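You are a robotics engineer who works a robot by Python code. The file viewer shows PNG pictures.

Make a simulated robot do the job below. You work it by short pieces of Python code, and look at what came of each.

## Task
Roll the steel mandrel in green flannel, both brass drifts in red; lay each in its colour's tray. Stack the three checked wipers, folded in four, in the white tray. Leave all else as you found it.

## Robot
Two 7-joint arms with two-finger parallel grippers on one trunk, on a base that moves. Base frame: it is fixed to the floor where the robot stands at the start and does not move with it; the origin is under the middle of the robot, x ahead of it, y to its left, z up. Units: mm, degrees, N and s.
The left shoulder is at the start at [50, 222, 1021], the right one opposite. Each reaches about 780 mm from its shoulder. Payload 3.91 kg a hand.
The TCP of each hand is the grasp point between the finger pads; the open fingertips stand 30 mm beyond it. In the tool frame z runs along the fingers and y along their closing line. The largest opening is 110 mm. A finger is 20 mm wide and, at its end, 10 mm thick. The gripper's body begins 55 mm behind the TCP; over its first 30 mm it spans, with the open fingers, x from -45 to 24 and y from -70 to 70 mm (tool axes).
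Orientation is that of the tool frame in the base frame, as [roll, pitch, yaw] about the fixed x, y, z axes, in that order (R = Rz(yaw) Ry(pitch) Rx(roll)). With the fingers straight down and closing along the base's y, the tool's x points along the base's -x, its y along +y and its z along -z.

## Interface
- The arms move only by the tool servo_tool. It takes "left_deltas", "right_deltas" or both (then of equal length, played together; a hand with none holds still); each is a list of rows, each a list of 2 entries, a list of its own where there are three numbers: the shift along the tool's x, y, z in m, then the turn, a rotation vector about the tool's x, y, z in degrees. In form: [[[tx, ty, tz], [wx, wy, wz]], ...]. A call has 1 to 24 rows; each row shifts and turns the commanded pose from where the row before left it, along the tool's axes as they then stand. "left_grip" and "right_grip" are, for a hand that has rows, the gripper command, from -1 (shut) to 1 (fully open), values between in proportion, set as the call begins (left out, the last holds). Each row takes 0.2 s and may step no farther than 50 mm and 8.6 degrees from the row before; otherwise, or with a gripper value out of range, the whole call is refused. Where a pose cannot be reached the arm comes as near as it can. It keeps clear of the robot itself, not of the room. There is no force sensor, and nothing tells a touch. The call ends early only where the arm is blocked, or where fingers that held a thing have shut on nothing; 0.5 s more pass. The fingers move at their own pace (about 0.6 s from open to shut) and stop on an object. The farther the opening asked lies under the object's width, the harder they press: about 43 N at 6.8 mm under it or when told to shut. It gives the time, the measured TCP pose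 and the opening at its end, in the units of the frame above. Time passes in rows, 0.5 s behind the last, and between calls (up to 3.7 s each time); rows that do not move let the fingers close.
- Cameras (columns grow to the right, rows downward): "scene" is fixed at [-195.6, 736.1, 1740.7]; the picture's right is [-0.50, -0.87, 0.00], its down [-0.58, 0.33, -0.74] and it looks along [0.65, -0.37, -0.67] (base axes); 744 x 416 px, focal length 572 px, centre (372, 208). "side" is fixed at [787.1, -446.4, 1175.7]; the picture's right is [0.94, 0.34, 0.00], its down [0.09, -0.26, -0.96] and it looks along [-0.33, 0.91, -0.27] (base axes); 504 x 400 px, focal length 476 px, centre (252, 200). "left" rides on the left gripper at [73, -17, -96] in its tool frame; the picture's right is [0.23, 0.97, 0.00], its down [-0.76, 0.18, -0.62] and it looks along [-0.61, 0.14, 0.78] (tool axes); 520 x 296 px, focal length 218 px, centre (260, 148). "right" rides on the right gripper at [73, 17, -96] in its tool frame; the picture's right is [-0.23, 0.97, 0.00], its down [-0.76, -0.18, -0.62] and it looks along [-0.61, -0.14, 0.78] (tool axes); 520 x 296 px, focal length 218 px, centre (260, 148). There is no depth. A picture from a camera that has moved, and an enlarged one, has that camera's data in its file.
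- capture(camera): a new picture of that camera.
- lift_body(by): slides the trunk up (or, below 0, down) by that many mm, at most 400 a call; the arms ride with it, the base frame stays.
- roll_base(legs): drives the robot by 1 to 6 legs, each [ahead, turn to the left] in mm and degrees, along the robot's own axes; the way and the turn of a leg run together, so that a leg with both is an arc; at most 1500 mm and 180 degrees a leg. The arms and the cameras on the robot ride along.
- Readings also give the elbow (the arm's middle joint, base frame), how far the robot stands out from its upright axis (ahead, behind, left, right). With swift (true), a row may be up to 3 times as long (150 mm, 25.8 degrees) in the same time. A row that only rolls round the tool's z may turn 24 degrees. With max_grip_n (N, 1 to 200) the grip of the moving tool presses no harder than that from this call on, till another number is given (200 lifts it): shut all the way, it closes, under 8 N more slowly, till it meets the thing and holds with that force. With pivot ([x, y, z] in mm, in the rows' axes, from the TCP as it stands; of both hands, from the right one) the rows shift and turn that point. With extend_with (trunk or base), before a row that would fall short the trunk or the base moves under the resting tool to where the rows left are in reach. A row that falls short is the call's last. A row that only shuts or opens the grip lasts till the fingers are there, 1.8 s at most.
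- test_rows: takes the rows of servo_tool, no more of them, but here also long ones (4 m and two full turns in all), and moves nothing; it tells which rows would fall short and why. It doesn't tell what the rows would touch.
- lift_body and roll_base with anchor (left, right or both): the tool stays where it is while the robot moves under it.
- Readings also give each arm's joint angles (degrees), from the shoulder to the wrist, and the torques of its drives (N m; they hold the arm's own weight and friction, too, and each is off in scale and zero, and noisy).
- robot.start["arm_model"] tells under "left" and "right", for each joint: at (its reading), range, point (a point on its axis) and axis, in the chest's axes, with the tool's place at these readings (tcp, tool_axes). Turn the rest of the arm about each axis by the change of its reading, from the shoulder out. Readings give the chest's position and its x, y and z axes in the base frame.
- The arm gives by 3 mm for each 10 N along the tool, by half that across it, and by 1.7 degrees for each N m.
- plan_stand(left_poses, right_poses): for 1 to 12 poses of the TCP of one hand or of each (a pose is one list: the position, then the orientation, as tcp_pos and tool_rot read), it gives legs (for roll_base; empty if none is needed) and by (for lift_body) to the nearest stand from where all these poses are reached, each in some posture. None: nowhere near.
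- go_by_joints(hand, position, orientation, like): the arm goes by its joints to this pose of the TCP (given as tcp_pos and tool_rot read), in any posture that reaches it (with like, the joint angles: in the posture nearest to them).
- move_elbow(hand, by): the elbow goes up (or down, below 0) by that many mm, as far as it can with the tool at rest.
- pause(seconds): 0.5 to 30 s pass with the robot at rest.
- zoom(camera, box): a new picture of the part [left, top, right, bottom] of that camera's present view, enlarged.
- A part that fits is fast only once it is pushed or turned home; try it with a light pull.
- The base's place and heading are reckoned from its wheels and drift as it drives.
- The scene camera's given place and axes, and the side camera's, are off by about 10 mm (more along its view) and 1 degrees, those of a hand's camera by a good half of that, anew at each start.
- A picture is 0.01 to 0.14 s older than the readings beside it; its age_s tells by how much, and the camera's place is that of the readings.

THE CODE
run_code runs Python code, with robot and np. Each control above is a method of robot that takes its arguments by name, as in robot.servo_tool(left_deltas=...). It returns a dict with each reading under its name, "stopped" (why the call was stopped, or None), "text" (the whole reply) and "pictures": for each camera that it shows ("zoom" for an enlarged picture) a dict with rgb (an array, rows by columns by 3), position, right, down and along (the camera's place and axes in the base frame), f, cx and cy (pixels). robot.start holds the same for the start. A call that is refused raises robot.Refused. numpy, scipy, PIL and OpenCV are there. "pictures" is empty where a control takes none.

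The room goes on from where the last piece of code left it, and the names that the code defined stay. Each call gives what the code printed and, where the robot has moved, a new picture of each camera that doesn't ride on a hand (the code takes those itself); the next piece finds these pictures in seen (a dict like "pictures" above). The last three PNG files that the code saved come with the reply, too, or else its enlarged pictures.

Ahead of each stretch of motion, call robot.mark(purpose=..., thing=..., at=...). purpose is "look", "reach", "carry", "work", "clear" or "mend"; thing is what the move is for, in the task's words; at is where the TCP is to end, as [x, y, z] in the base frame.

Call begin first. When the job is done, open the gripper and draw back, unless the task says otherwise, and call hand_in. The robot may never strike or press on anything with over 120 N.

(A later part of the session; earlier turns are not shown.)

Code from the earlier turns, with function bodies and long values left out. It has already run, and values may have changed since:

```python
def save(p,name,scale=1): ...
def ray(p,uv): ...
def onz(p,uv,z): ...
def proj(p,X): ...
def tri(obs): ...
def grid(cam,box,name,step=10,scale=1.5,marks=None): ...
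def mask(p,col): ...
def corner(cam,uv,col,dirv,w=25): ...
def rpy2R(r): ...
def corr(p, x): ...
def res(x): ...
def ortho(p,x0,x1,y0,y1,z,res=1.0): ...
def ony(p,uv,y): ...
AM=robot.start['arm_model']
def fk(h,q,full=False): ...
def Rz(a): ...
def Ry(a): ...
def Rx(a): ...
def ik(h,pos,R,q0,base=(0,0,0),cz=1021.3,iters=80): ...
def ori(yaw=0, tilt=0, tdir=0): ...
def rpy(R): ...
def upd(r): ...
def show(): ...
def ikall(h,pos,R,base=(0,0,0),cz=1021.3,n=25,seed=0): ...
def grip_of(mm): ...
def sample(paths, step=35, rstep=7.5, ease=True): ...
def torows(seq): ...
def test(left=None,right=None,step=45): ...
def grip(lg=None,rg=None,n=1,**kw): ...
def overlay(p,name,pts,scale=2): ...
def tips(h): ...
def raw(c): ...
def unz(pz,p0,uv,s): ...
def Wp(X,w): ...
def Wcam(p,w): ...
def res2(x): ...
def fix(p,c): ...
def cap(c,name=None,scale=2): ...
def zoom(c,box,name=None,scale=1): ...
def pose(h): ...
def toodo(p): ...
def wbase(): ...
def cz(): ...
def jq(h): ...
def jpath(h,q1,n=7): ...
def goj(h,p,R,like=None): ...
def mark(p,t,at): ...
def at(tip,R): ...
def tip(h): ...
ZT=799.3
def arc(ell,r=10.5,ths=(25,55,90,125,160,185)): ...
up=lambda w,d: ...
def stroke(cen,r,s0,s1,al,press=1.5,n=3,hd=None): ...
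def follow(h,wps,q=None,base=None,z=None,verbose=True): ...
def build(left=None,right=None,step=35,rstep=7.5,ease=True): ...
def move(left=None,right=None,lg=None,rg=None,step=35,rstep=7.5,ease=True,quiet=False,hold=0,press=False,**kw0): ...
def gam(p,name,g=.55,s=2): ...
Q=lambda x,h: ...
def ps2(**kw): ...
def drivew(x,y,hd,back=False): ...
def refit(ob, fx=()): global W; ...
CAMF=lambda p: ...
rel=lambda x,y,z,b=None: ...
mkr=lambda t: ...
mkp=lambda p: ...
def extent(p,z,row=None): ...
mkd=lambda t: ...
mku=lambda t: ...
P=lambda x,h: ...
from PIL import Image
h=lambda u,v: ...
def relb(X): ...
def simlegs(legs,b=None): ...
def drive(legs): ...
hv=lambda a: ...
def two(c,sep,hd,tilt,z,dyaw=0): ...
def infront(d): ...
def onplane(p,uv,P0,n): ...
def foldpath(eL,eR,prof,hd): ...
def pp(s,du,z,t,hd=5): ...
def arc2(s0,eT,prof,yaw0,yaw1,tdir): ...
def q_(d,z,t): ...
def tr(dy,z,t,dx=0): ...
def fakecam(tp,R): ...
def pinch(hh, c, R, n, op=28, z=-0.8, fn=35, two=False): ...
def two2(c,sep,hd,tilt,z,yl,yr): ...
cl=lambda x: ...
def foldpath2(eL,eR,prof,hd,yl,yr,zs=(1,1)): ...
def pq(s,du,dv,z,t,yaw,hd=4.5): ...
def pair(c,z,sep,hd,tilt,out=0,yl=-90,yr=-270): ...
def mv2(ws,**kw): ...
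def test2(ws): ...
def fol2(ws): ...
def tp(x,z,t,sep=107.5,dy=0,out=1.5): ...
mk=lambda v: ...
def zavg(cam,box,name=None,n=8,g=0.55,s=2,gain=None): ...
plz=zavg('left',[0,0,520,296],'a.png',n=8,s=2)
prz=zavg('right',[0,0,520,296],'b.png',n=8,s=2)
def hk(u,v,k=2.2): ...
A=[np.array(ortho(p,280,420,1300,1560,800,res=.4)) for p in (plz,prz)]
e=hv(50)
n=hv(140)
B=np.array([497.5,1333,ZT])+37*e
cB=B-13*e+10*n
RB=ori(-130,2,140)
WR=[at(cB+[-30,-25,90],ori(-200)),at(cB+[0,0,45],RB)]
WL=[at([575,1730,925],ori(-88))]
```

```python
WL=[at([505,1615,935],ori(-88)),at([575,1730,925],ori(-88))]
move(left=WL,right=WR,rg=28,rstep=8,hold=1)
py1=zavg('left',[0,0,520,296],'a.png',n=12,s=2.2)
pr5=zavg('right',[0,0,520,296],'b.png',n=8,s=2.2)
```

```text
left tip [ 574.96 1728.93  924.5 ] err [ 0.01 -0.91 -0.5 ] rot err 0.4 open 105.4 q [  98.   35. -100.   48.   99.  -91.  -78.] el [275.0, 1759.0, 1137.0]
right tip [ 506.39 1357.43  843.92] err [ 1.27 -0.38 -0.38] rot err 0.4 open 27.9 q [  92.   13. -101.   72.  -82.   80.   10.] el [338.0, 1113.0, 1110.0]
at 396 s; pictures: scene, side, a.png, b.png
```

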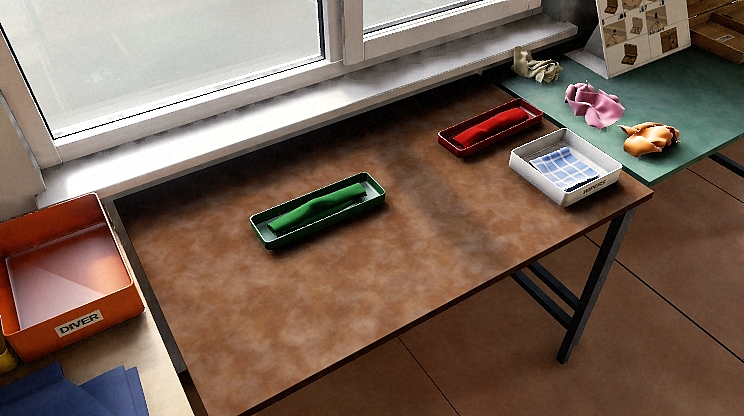

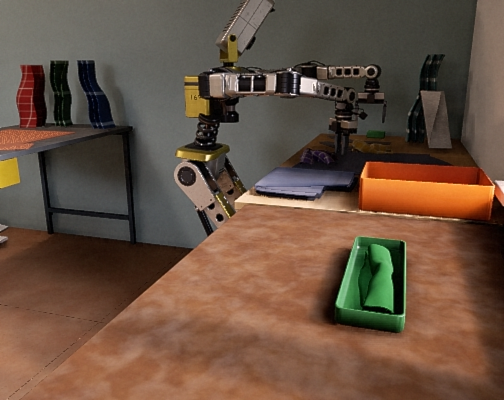

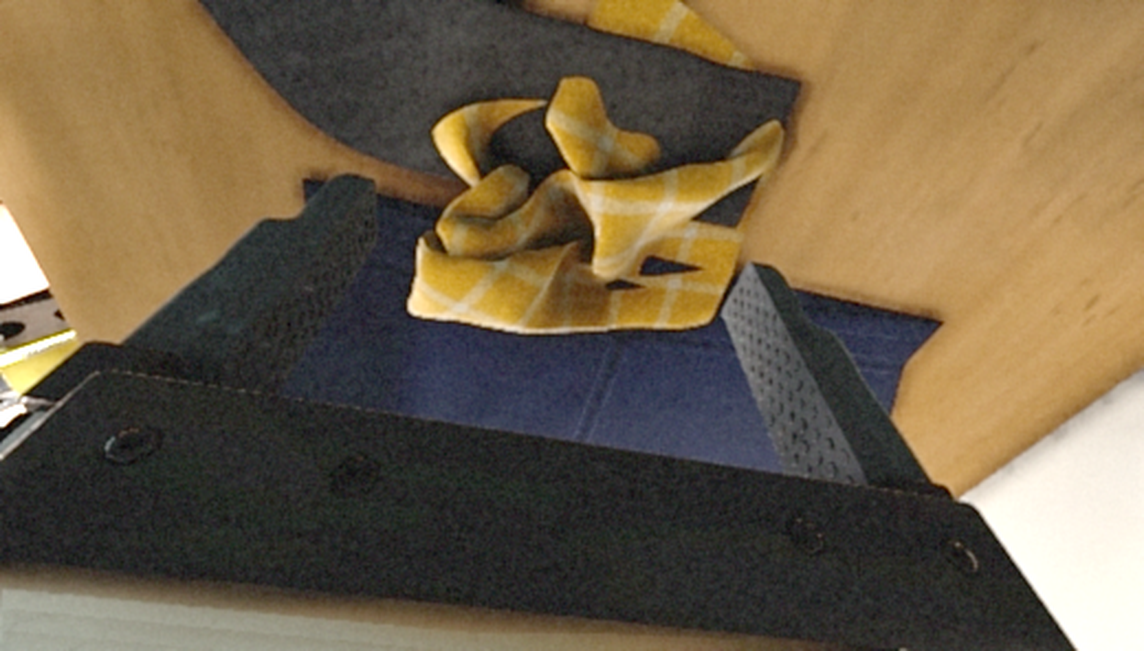

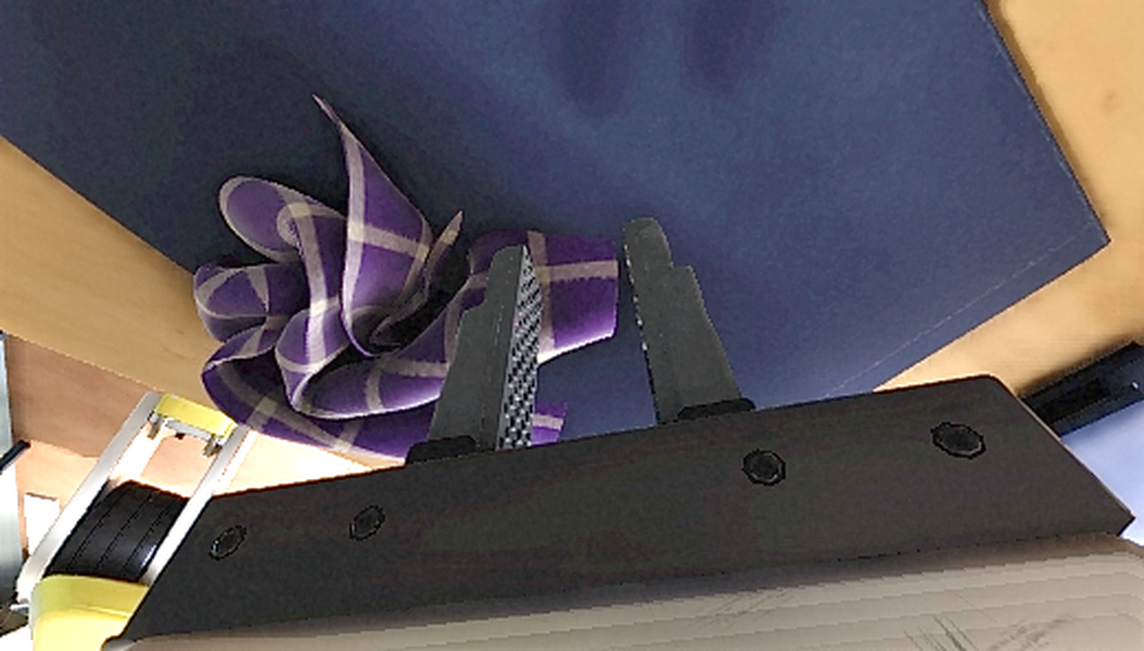

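```python
py2=zavg('left',[170,0,380,165],'a.png',n=20,s=2.2)
pr6=zavg('right',[195,75,305,165],'b.png',n=12,s=2.2)
ortho(py1,440,760,1600,1940,802,res=.45).save('c.png')
for uv in ((617,241),(616,266),(613,335),(540,268),(535,233)): print(uv,onz(pr5,hk(*uv),803),onz(pr5,hk(*uv),808))
```

```text
(617, 241) [ 503.5  1336.67  803.  ] [ 505.49 1338.63  808.  ]
(616, 266) [ 494.55 1329.67  803.  ] [ 496.81 1331.84  808.  ]
(613, 335) [ 465.78 1307.31  803.  ] [ 468.91 1310.16  808.  ]
(540, 268) [ 474.94 1353.48  803.  ] [ 477.79 1354.94  808.  ]
(535, 233) [ 486.89 1363.96  803.  ] [ 489.38 1365.1   808.  ]
at 396 s; pictures: a.png, b.png, c.png
```

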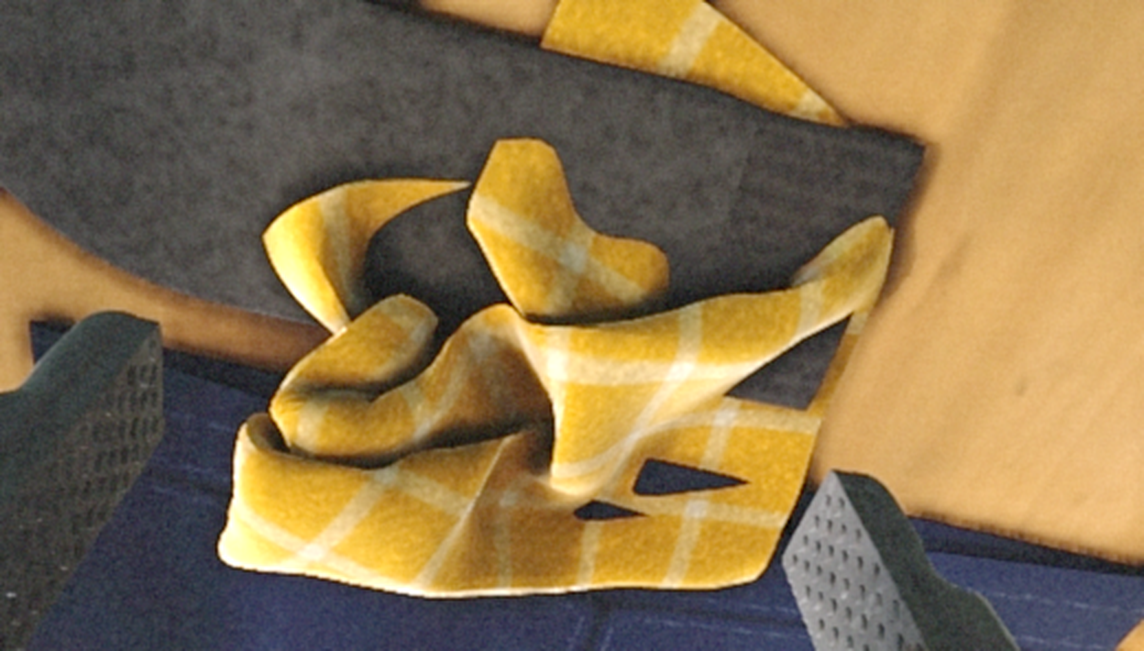

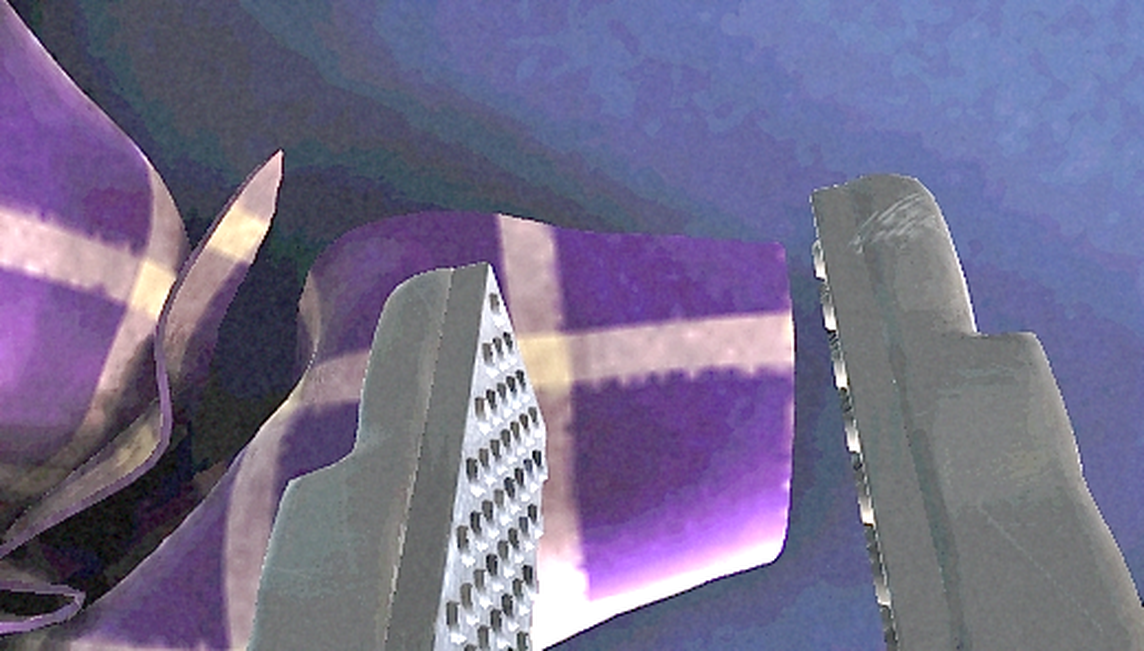

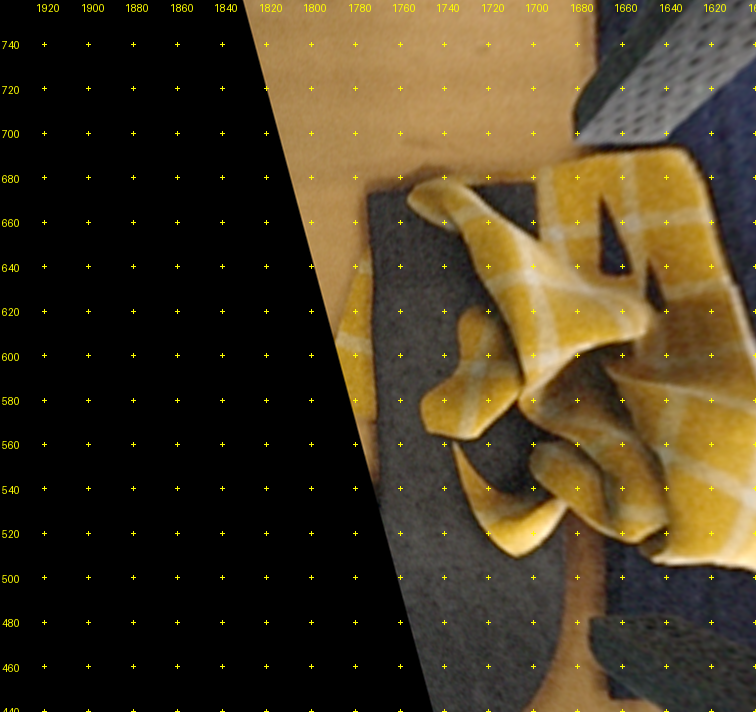

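```python
e=hv(42);n=hv(132);B=np.array([497,1332,ZT])+37*e;cB=B-13*e+10*n;RB=ori(-138,2,132);print(cB)
mark('reach','purple and yellow checked wipers',cB+[0,0,30])
move(left=[at([574,1775,895],ori(-88)),at([573,1790,872],ori(-88))],right=[at(cB+[0,0,9],RB),at(cB+[0,0,-0.8],RB)],lg=28,step=20,press=True,hold=1)
print(tips('right'))
py3=zavg('left',[0,0,520,296],'a.png',n=12,s=2.2)
pr7=zavg('right',[0,0,520,296],'b.png',n=8,s=2.2)
ortho(py3,500,680,1700,1880,800,res=.25).save('c.png')
```

```text
[ 508.14 1355.49  799.3 ]
left tip [ 573.51 1791.44  872.7 ] err [0.41 1.38 0.7 ] rot err 0.3 open 28.4 q [ 92.  37. -98.  39.  97. -86. -88.] el [272.0, 1766.0, 1108.0]
right tip [ 508.06 1355.35  800.72] err [-0.2  -0.25  2.22] rot err 0.3 open 27.9 q [  88.   13. -103.   70.  -85.   76.   17.] el [338.0, 1114.0, 1087.0]
{'r+1+1': array([ 524.83, 1351.71,  800.28]), 'r+1-1': array([ 506.14, 1372.4 ,  801.26]), 'r-1+1': array([ 509.99, 1338.3 ,  800.18]), 'r-1-1': array([ 491.3 , 1358.99,  801.15])}
at 398 s; pictures: scene, side, a.png, b.png, c.png
```

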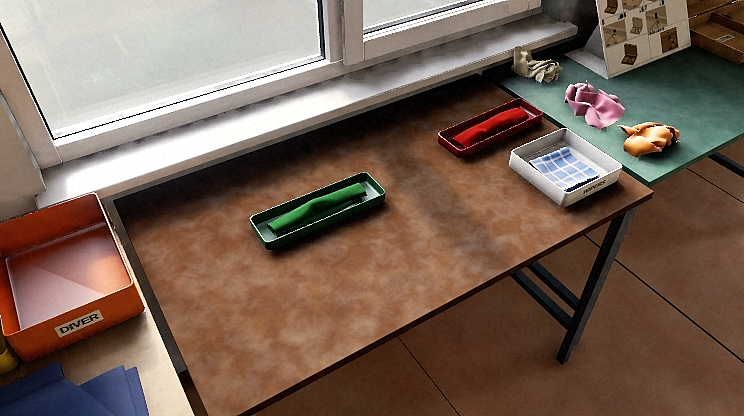

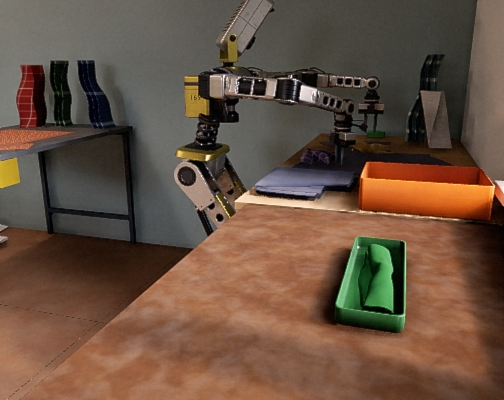

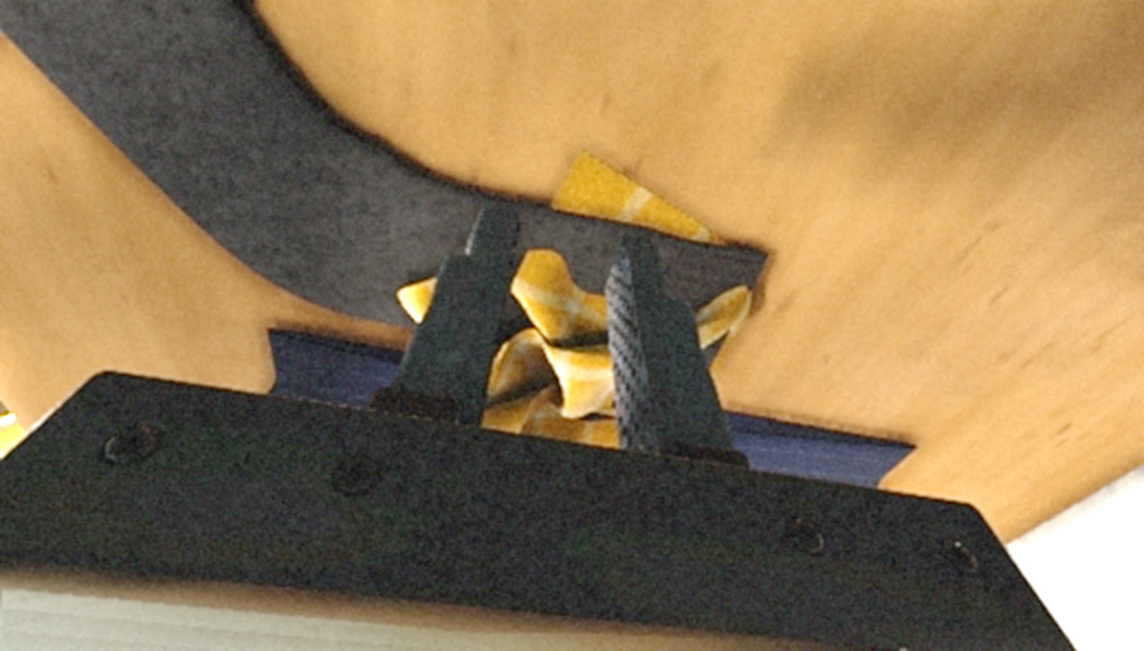

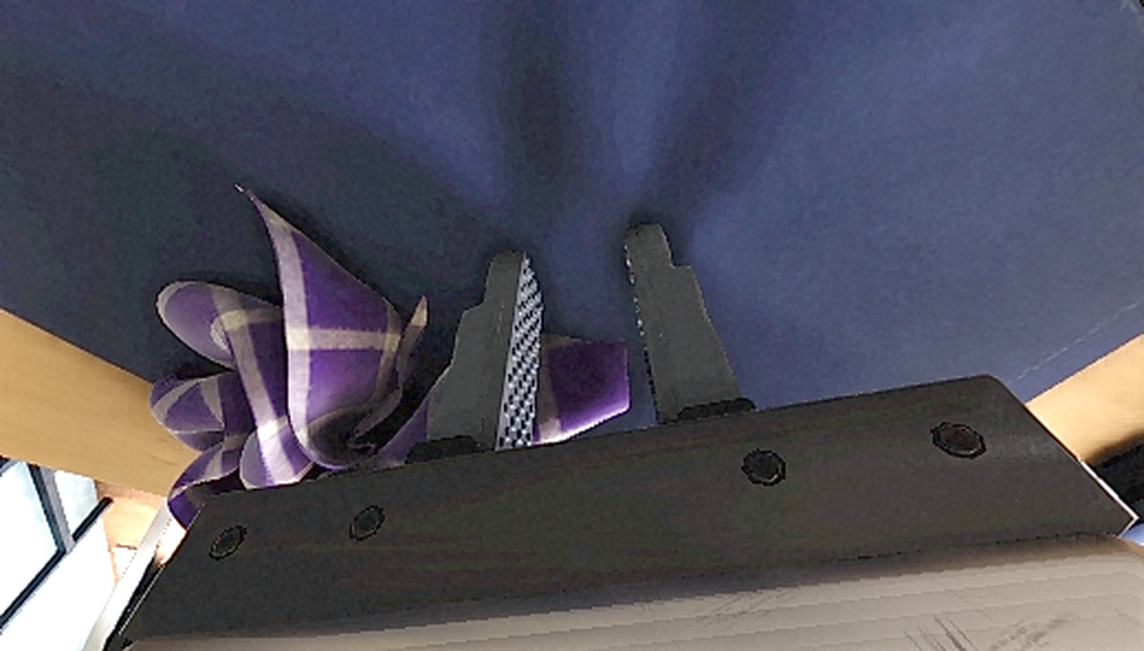

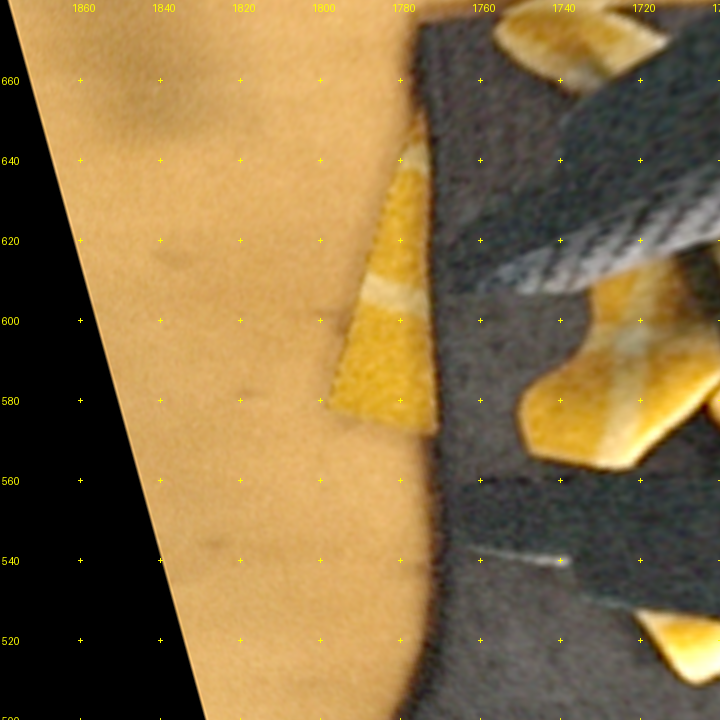

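```python
Yc=onz(py3,hk(585,151),801);Y1=onz(py3,hk(727,243),801);Y2=onz(py3,hk(552,205),801);print(Yc,Y1,Y2)
eY=(Y2-Yc)/np.linalg.norm(Y2-Yc);aY=np.degrees(np.arctan2(eY[1],eY[0]));nY=hv(aY+90);print(aY)
cY=Yc+12*eY+10*nY;cY[2]=ZT;RY=ori(aY,2,aY+90)
follow('left',[at(cY,RY)])
# can the right hand lay the cloth with its camera outward?
hd=2
prof=[(690,282,25),(645,234,25),(585,190,23),(520,140,16),(458,95,4),(412,78,-6)]
ws=[two2(cl(x),242,2,t,z,-90,-270) for x,z,t in prof]
for zc in (1021,1102):
    q=np.array([111,31,-109,104,-74,78,159.]);q,e_,el=ik('right',*ws[-1][1],q,(140,-70,2),zc);print(zc,q,e_)
    follow('right',[w[1] for w in ws[::-1]],q=q,base=(140,-70,2),z=zc)
```

```text
[ 578.92 1798.56  801.  ] [ 652.51 1776.    801.  ] [ 571.73 1772.68  801.  ]
-105.53123767612391
   [ 584. 1785.  829.] [  83.   32.  -97.   31.   97.  -78. -109.] 0.0 [ 296. 1750. 1070.]
1021 [ 134.54   22.25 -116.62  124.82  -50.65   64.7   172.  ] 0.3
   [ 419. -117.  907.] [ 135.   22. -117.  125.  -51.   65.  172.] 0.3 [ 408. -379. 1212.]
   [ 460. -116.  924.] [ 139.   22. -118.  122.  -57.   64.  172.] 0.1 [ 395. -377. 1227.]
   [ 516. -114.  968.] [ 141.   23. -116.  116.  -65.   67.  171.] 0.2 [ 387. -382. 1233.]
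   [ 578. -112. 1017.] [ 136.   23. -110.  104.  -72.   76.  165.] 0.0 [ 403. -384. 1216.]
   [ 637. -110. 1060.] [ 132.   20. -107.   87.  -73.   80.  154.] 0.0 [ 417. -364. 1210.]
   [ 682. -108. 1108.] [ 131.   13. -105.   66.  -71.   86.  141.] 0.0 [ 426. -329. 1210.]
1102 [ 133.64   10.94 -131.88  126.93  -55.16   44.84  172.  ] 0.1
   [ 419. -117.  907.] [ 134.   11. -132.  127.  -55.   45.  172.] 0.1 [ 422. -324. 1296.]
   [ 460. -116.  924.] [ 141.    7. -136.  125.  -57.   40.  172.] 0.2 [ 396. -307. 1325.]
   [ 516. -114.  968.] [ 148.    7. -138.  121.  -61.   40.  172.] 0.1 [ 369. -307. 1346.]
   [ 578. -112. 1017.] [ 144.   13. -132.  111.  -68.   50.  168.] 0.0 [ 383. -337. 1331.]
   [ 637. -110. 1060.] [ 138.   15. -126.   96.  -68.   60.  158.] 0.0 [ 404. -346. 1310.]
   [ 682. -108. 1108.] [ 135.   13. -123.   79.  -64.   68.  146.] 0.0 [ 416. -332. 1301.]
at 398 s; pictures: none, as the robot has not moved
```

```python
mark('reach','yellow checked wiper',cY+[0,0,30])
move(left=[at(cY+[0,0,9],RY),at(cY+[0,0,-0.3],RY)],step=20,press=True)
move(left=[at(cY+3*nY+[0,0,-0.3],RY)],right=[at(cB+3*n+[0,0,-0.6],RB)],lg=0,rg=0,press=True,ease=False,hold=4,max_grip_n=35)
mark('carry','purple and yellow checked wipers',cB+[-10,0,75])
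move(left=[at(cY+[-4,-8,45],RY)],right=[at(cB+[-8,3,45],RB)],step=20,hold=1)
py4=zavg('left',[160,40,380,200],'a.png',n=12,s=2.2)
pr8=zavg('right',[120,20,380,215],'b.png',n=8,s=2.2)
pd8=zavg('side',[290,115,410,185],'c.png',n=8,s=2.2)
```

```text
left tip [ 586.03 1785.25  801.02] err [0.49 0.82 2.02] rot err 0.4 open 28.4 q [  83.   33.  -96.   32.   95.  -78. -109.] el [281.0, 1748.0, 1069.0]
left tip [ 589.08 1784.05  801.43] err [0.6  0.43 2.42] rot err 0.5 open 2.0 q [  83.   32.  -95.   30.   96.  -78. -110.] el [285.1, 1742.0, 1068.0]
right tip [ 506.28 1357.46  801.71] err [-0.2  -0.28  3.02] rot err 0.7 open 0.0 q [  88.   13. -103.   71.  -86.   75.   18.] el [338.0, 1115.0, 1088.0]
left tip [ 582.33 1777.88  845.12] err [0.91 1.3  0.82] rot err 0.5 open 1.8 q [  90.   36. -100.   40.   97.  -81. -104.] el [274.0, 1763.0, 1097.0]
right tip [ 499.56 1357.61  844.91] err [-0.8  -0.88  0.62] rot err 0.5 open 0.0 q [  93.   14. -103.   75.  -82.   78.   20.] el [337.0, 1107.0, 1115.0]
at 401 s; pictures: scene, side, a.png, b.png, c.png
```

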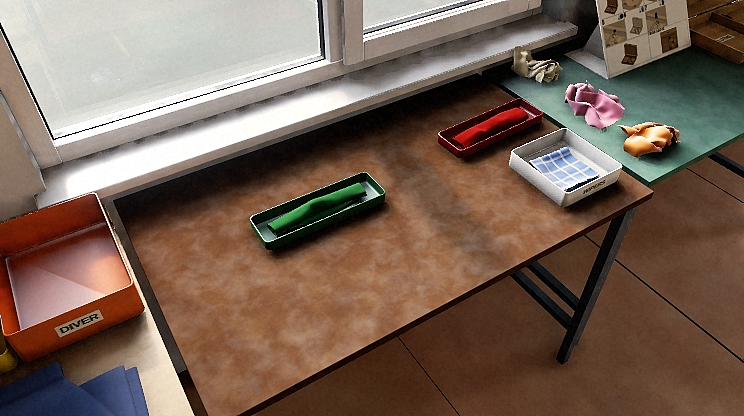

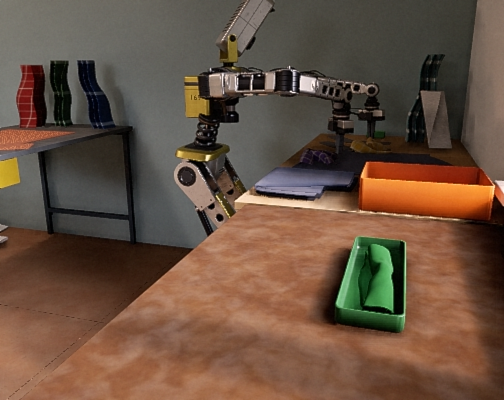

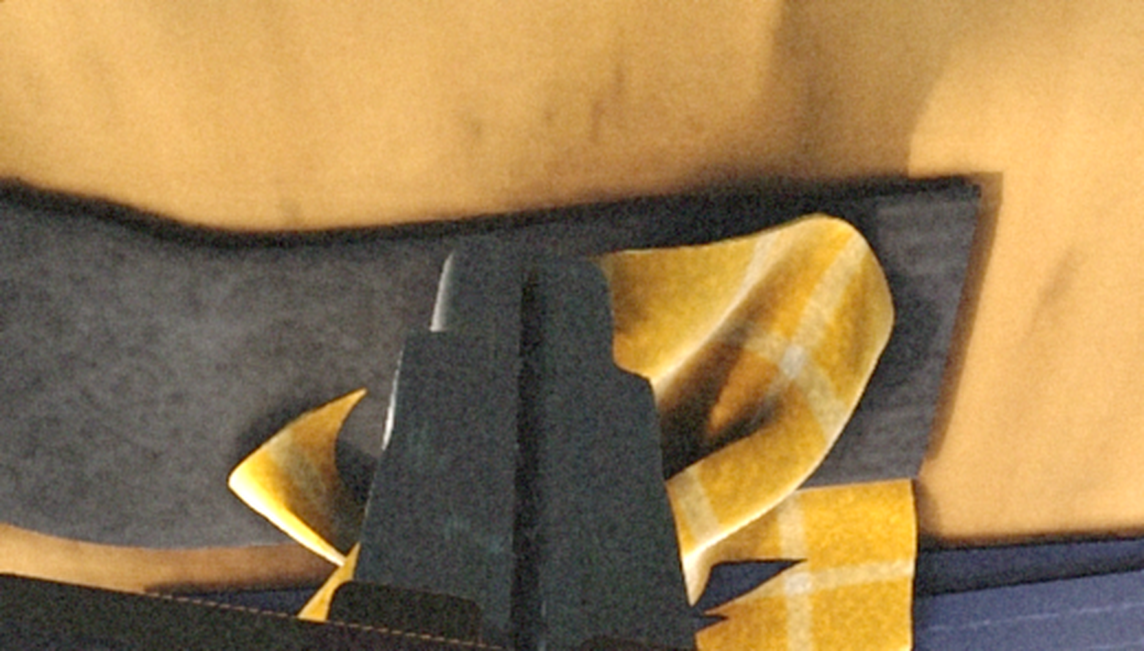

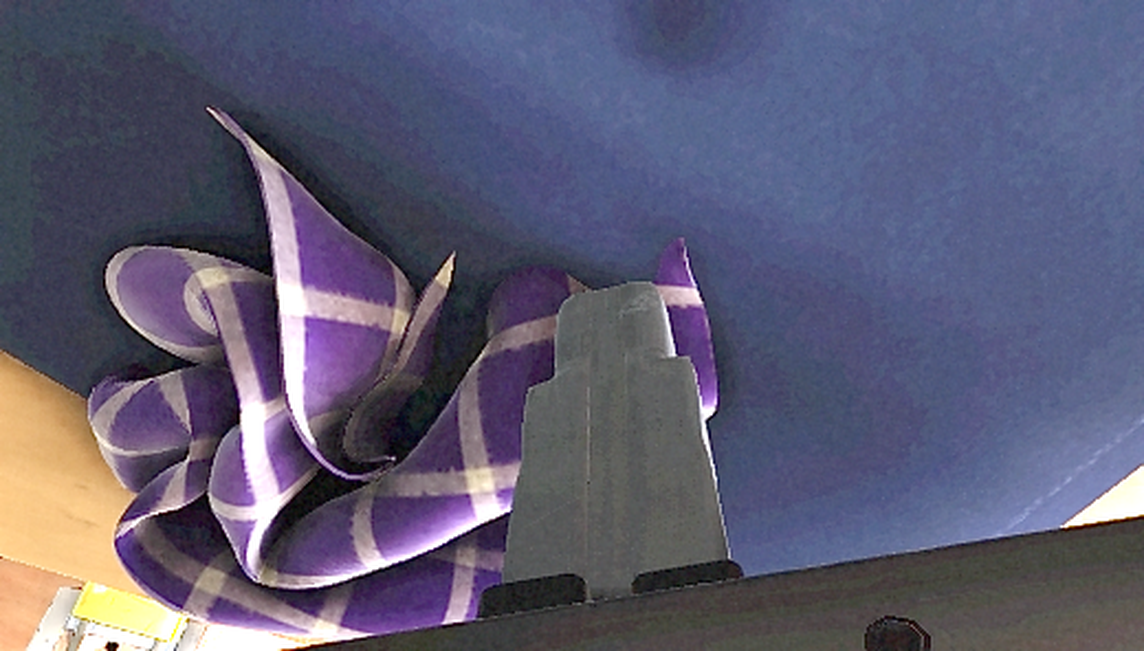

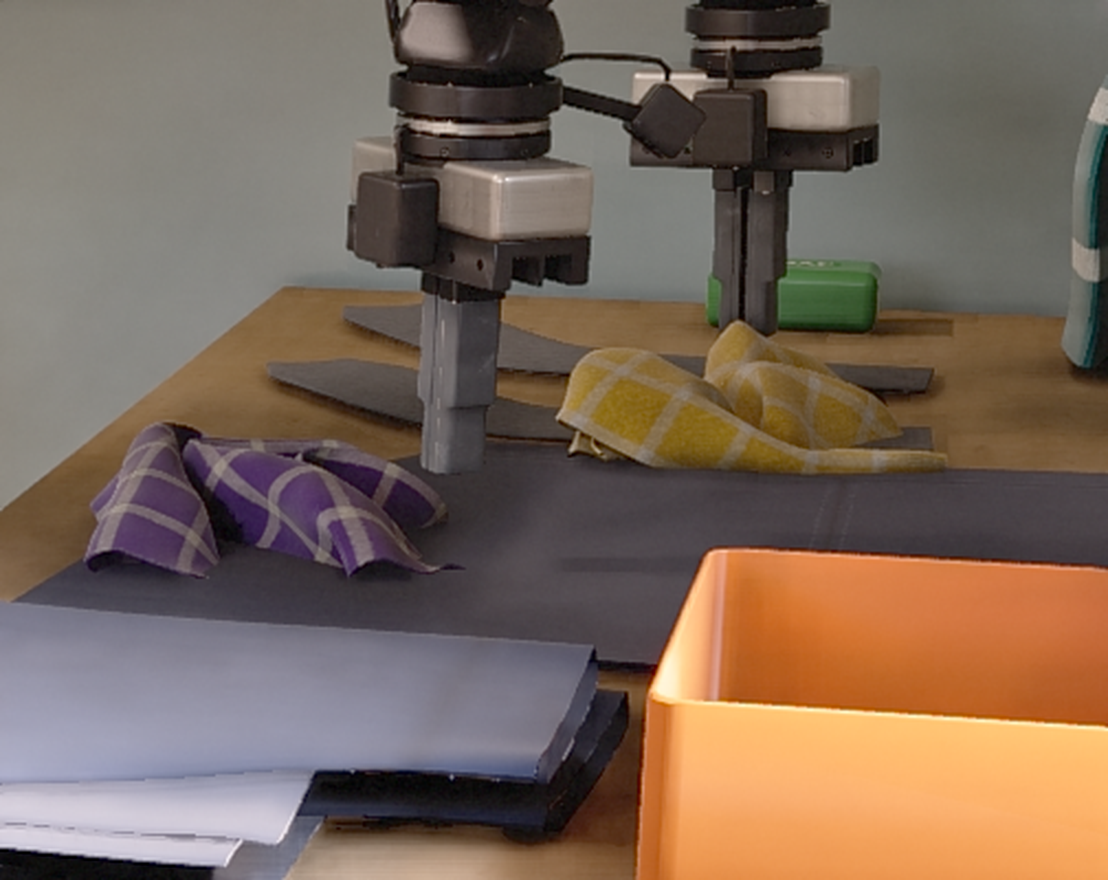

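```python
pr9=zavg('right',[230,75,320,155],'a.png',n=14,s=2.2)
pd9=zavg('side',[312,152,350,172],'b.png',n=30,s=2.2,g=.45)
ortho(pr8,440,560,1290,1420,803,res=.16).save('c.png')
```

```text
at 401 s; pictures: a.png, b.png, c.png
```

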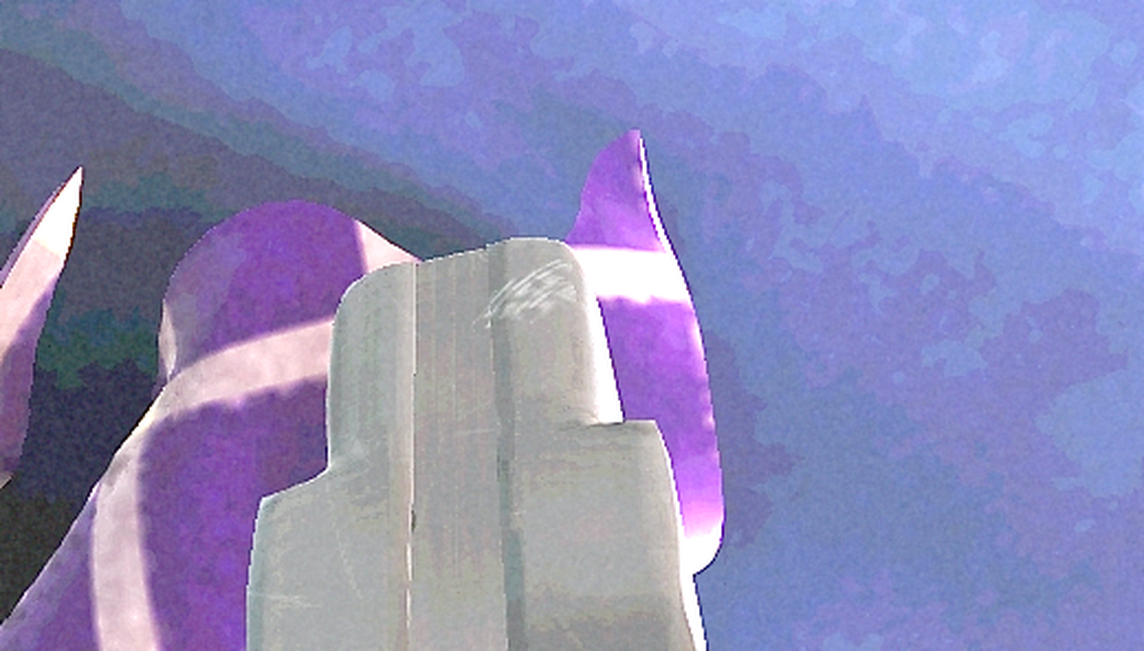

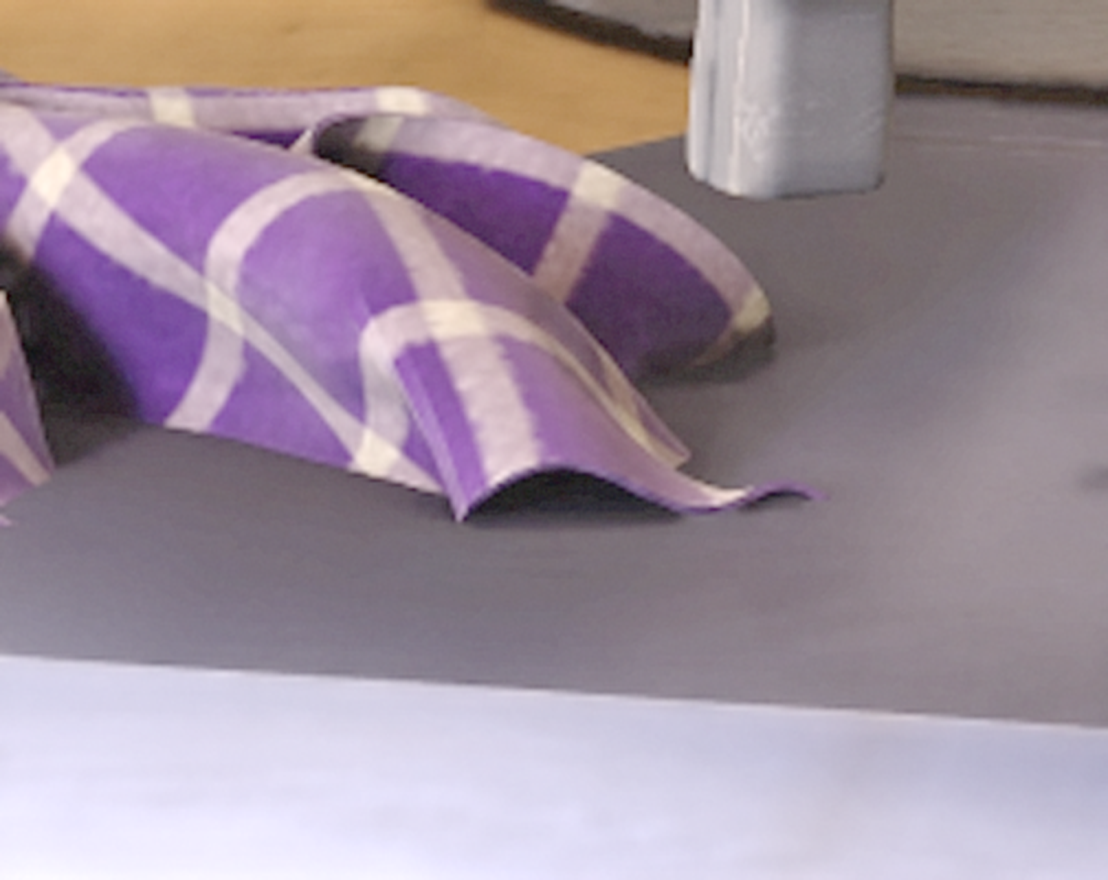

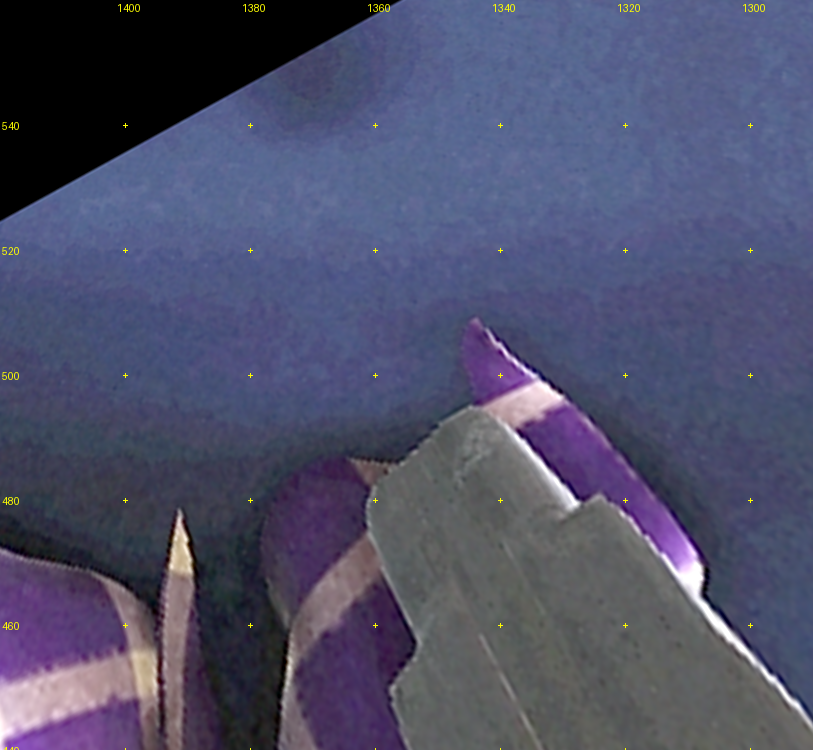

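```python
e=hv(41);n=hv(131);cB=np.array([497.5,1332.5,ZT])+9*e+10*n;RB=ori(-139,2.5,131);print(cB)
mark('mend','purple checked wiper',cB+[0,0,30])
move(right=[at(cB+[0,0,34],RB),at(cB+[0,0,18],RB),at(cB+[0,0,7],RB),at(cB+[0,0,-1],RB)],rg=30,step=12,press=True)
pr10=zavg('right',[195,75,325,185],'a.png',n=8,s=2.2)
move(right=[at(cB+5*n+[0,0,-1],RB)],rg=0,press=True,ease=False,hold=4,max_grip_n=35)
pr11=zavg('right',[195,75,325,185],'b.png',n=8,s=2.2)
```

```text
[ 497.73 1345.95  799.3 ]
right tip [ 497.46 1346.43  800.72] err [-0.41  0.57  2.43] rot err 0.5 open 29.9 q [  89.   15. -105.   75.  -85.   74.   20.] el [337.0, 1101.0, 1092.0]
right tip [ 494.68 1350.55  801.13] err [0.16 0.68 2.83] rot err 0.5 open 2.4 q [  89.   15. -104.   75.  -85.   74.   20.] el [337.0, 1102.0, 1092.0]
at 404 s; pictures: scene, side, a.png, b.png
```

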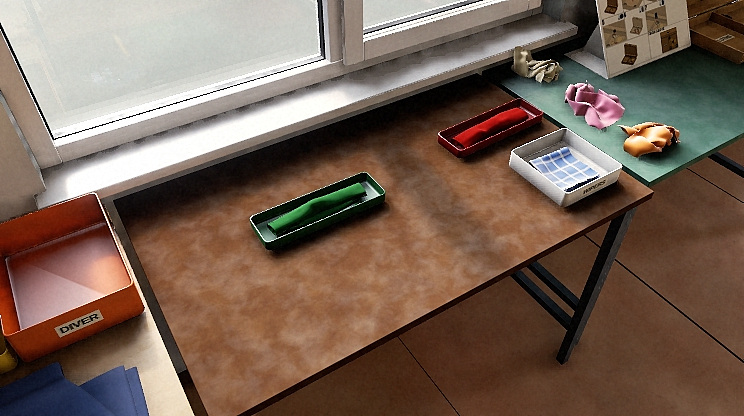

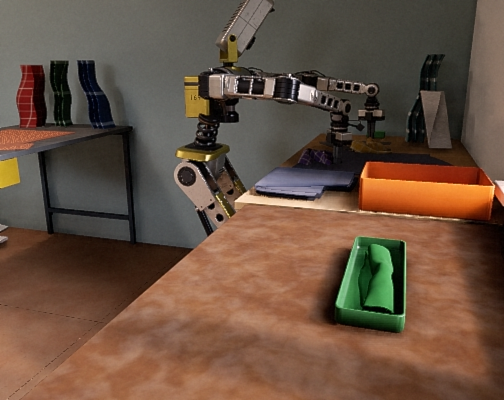

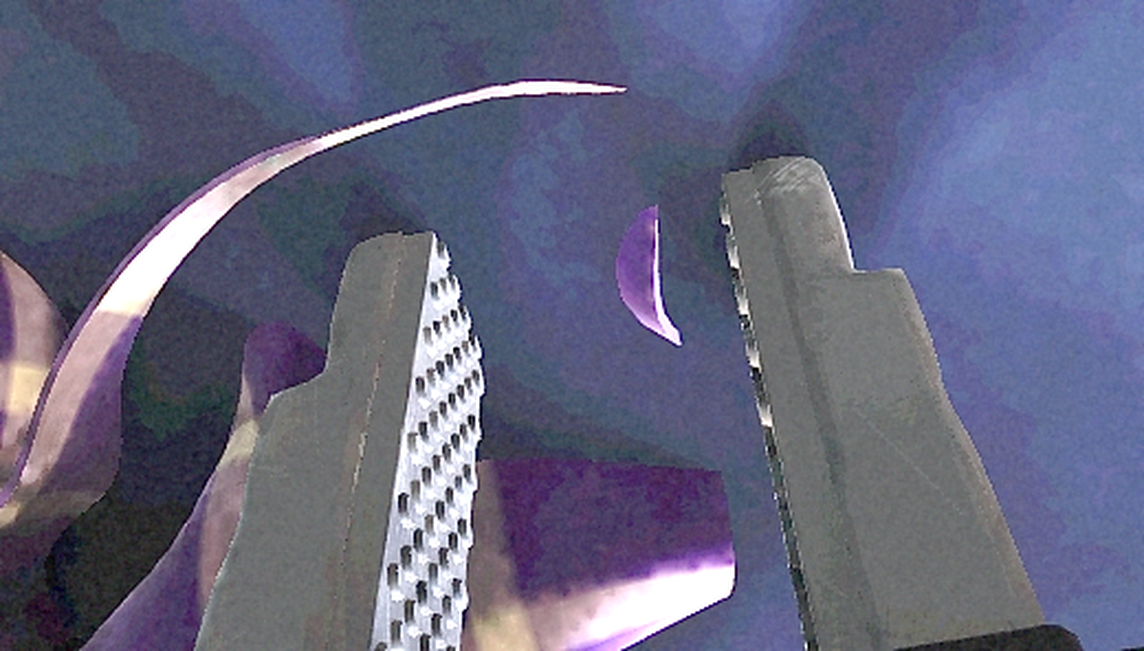

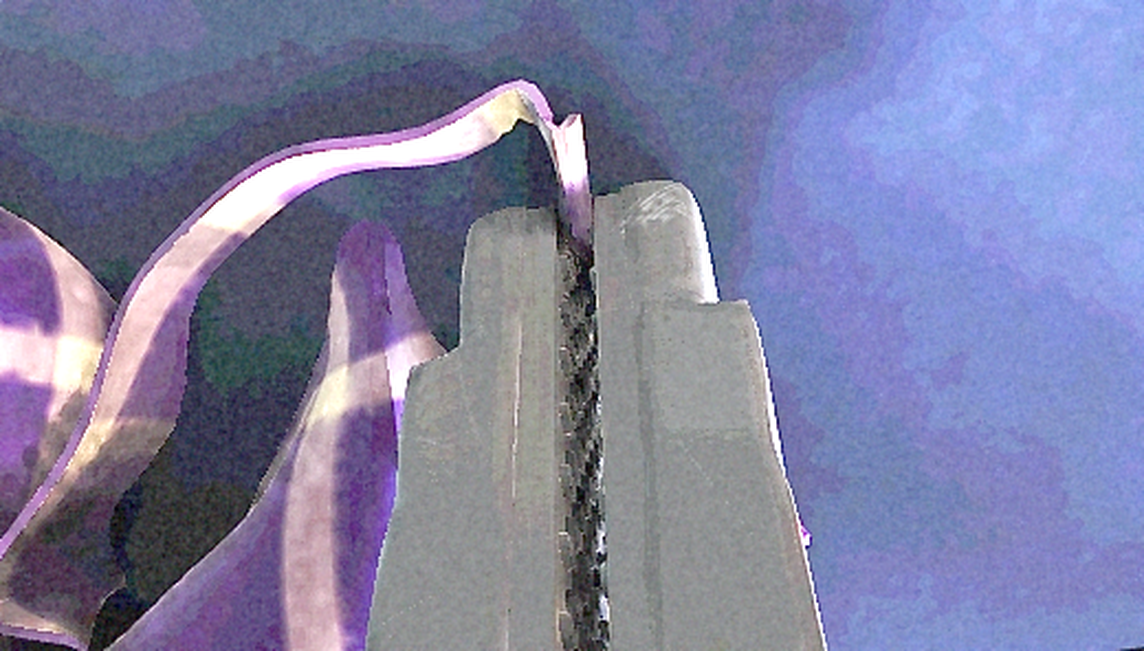

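```python
WL=[at([585,1735,920],ori(-100,5,0)),at([560,1690,1040],ori(-92,15,0)),at([500,1660,1160],ori(-88,25,2)),at([400,1640,1250],ori(-88,30,2))]
WR=[at([470,1365,900],ori(-139,0,0)),at([440,1370,1030],ori(-139,10,0)),at([420,1340,1160],ori(-139,22,2)),at([390,1290,1250],ori(-139,30,2))]
follow('left',WL);follow('right',WR);test(left=WL,right=WR)
print(np.array(AM['left']['range']))
```

```text
[ 582. 1735.  950.] [  98.   38. -100.   52.   97.  -86.  -88.] 0.2 [ 280. 1774. 1134.]
   [ 552. 1690. 1069.] [112.  45. -97.  73.  96. -89. -66.] 0.0 [ 245. 1800. 1185.]
   [ 487. 1660. 1187.] [127.  49. -93.  88.  98. -96. -51.] 0.0 [ 203. 1814. 1229.]
   [ 385. 1639. 1276.] [ 142.   51.  -88.   96.  107. -107.  -42.] 0.0 [ 157. 1821. 1263.]
   [ 470. 1365.  930.] [ 100.   15. -101.   84.  -79.   83.   28.] 0.0 [ 348. 1105. 1151.]
   [ 435. 1370. 1060.] [116.  17. -95.  93. -75.  90.  36.] 0.0 [ 321. 1093. 1229.]
   [ 409. 1340. 1188.] [131.  23. -89.  95. -71.  97.  35.] 0.0 [ 273. 1066. 1290.]
   [ 375. 1289. 1276.] [143.  29. -85.  95. -69. 104.  30.] 0.0 [ 225. 1031. 1317.]
every row is in reach
[[ -66.  170.]
 [ -23.  147.]
 [-147.  147.]
 [   2.  144.]
 [-164.  164.]
 [-115.  115.]
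 [-172.  172.]]
at 404 s; pictures: scene, side
```

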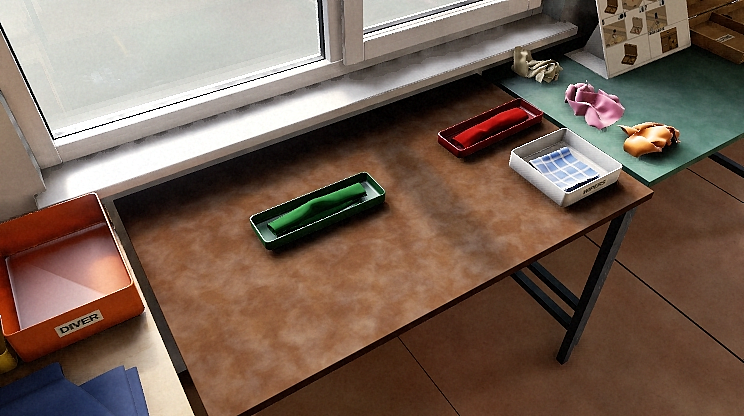

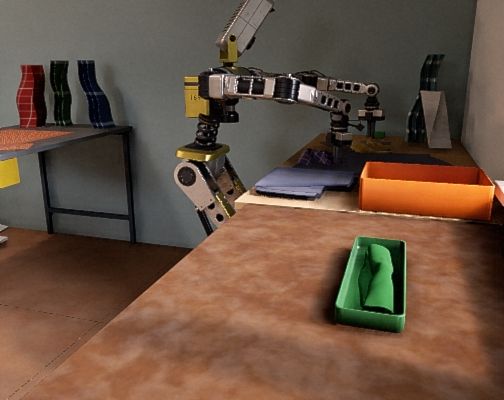

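```python
mark('carry','purple and yellow checked wipers',WR[-1][0])
move(left=WL,right=WR,step=30,hold=3)
pd10=zavg('side',[250,40,400,175],'a.png',n=8,s=2.2)
pl10=zavg('left',[0,0,520,296],'b.png',n=4,s=2)
pr12=zavg('right',[0,0,520,296],'c.png',n=4,s=2)
```

```text
left tip [ 399.93 1642.97 1249.8 ] err [-0.21  3.18 -0.28] rot err 0.5 open 1.8 q [ 142.   52.  -88.   96.  107. -107.  -43.] el [141.0, 1821.0, 1261.0]
right tip [ 390.85 1290.54 1250.06] err [0.95 0.45 0.12] rot err 0.4 open 2.2 q [143.  29. -86.  95. -68. 103.  29.] el [208.0, 1028.0, 1319.0]
at 412 s; pictures: scene, side, a.png, b.png, c.png
```

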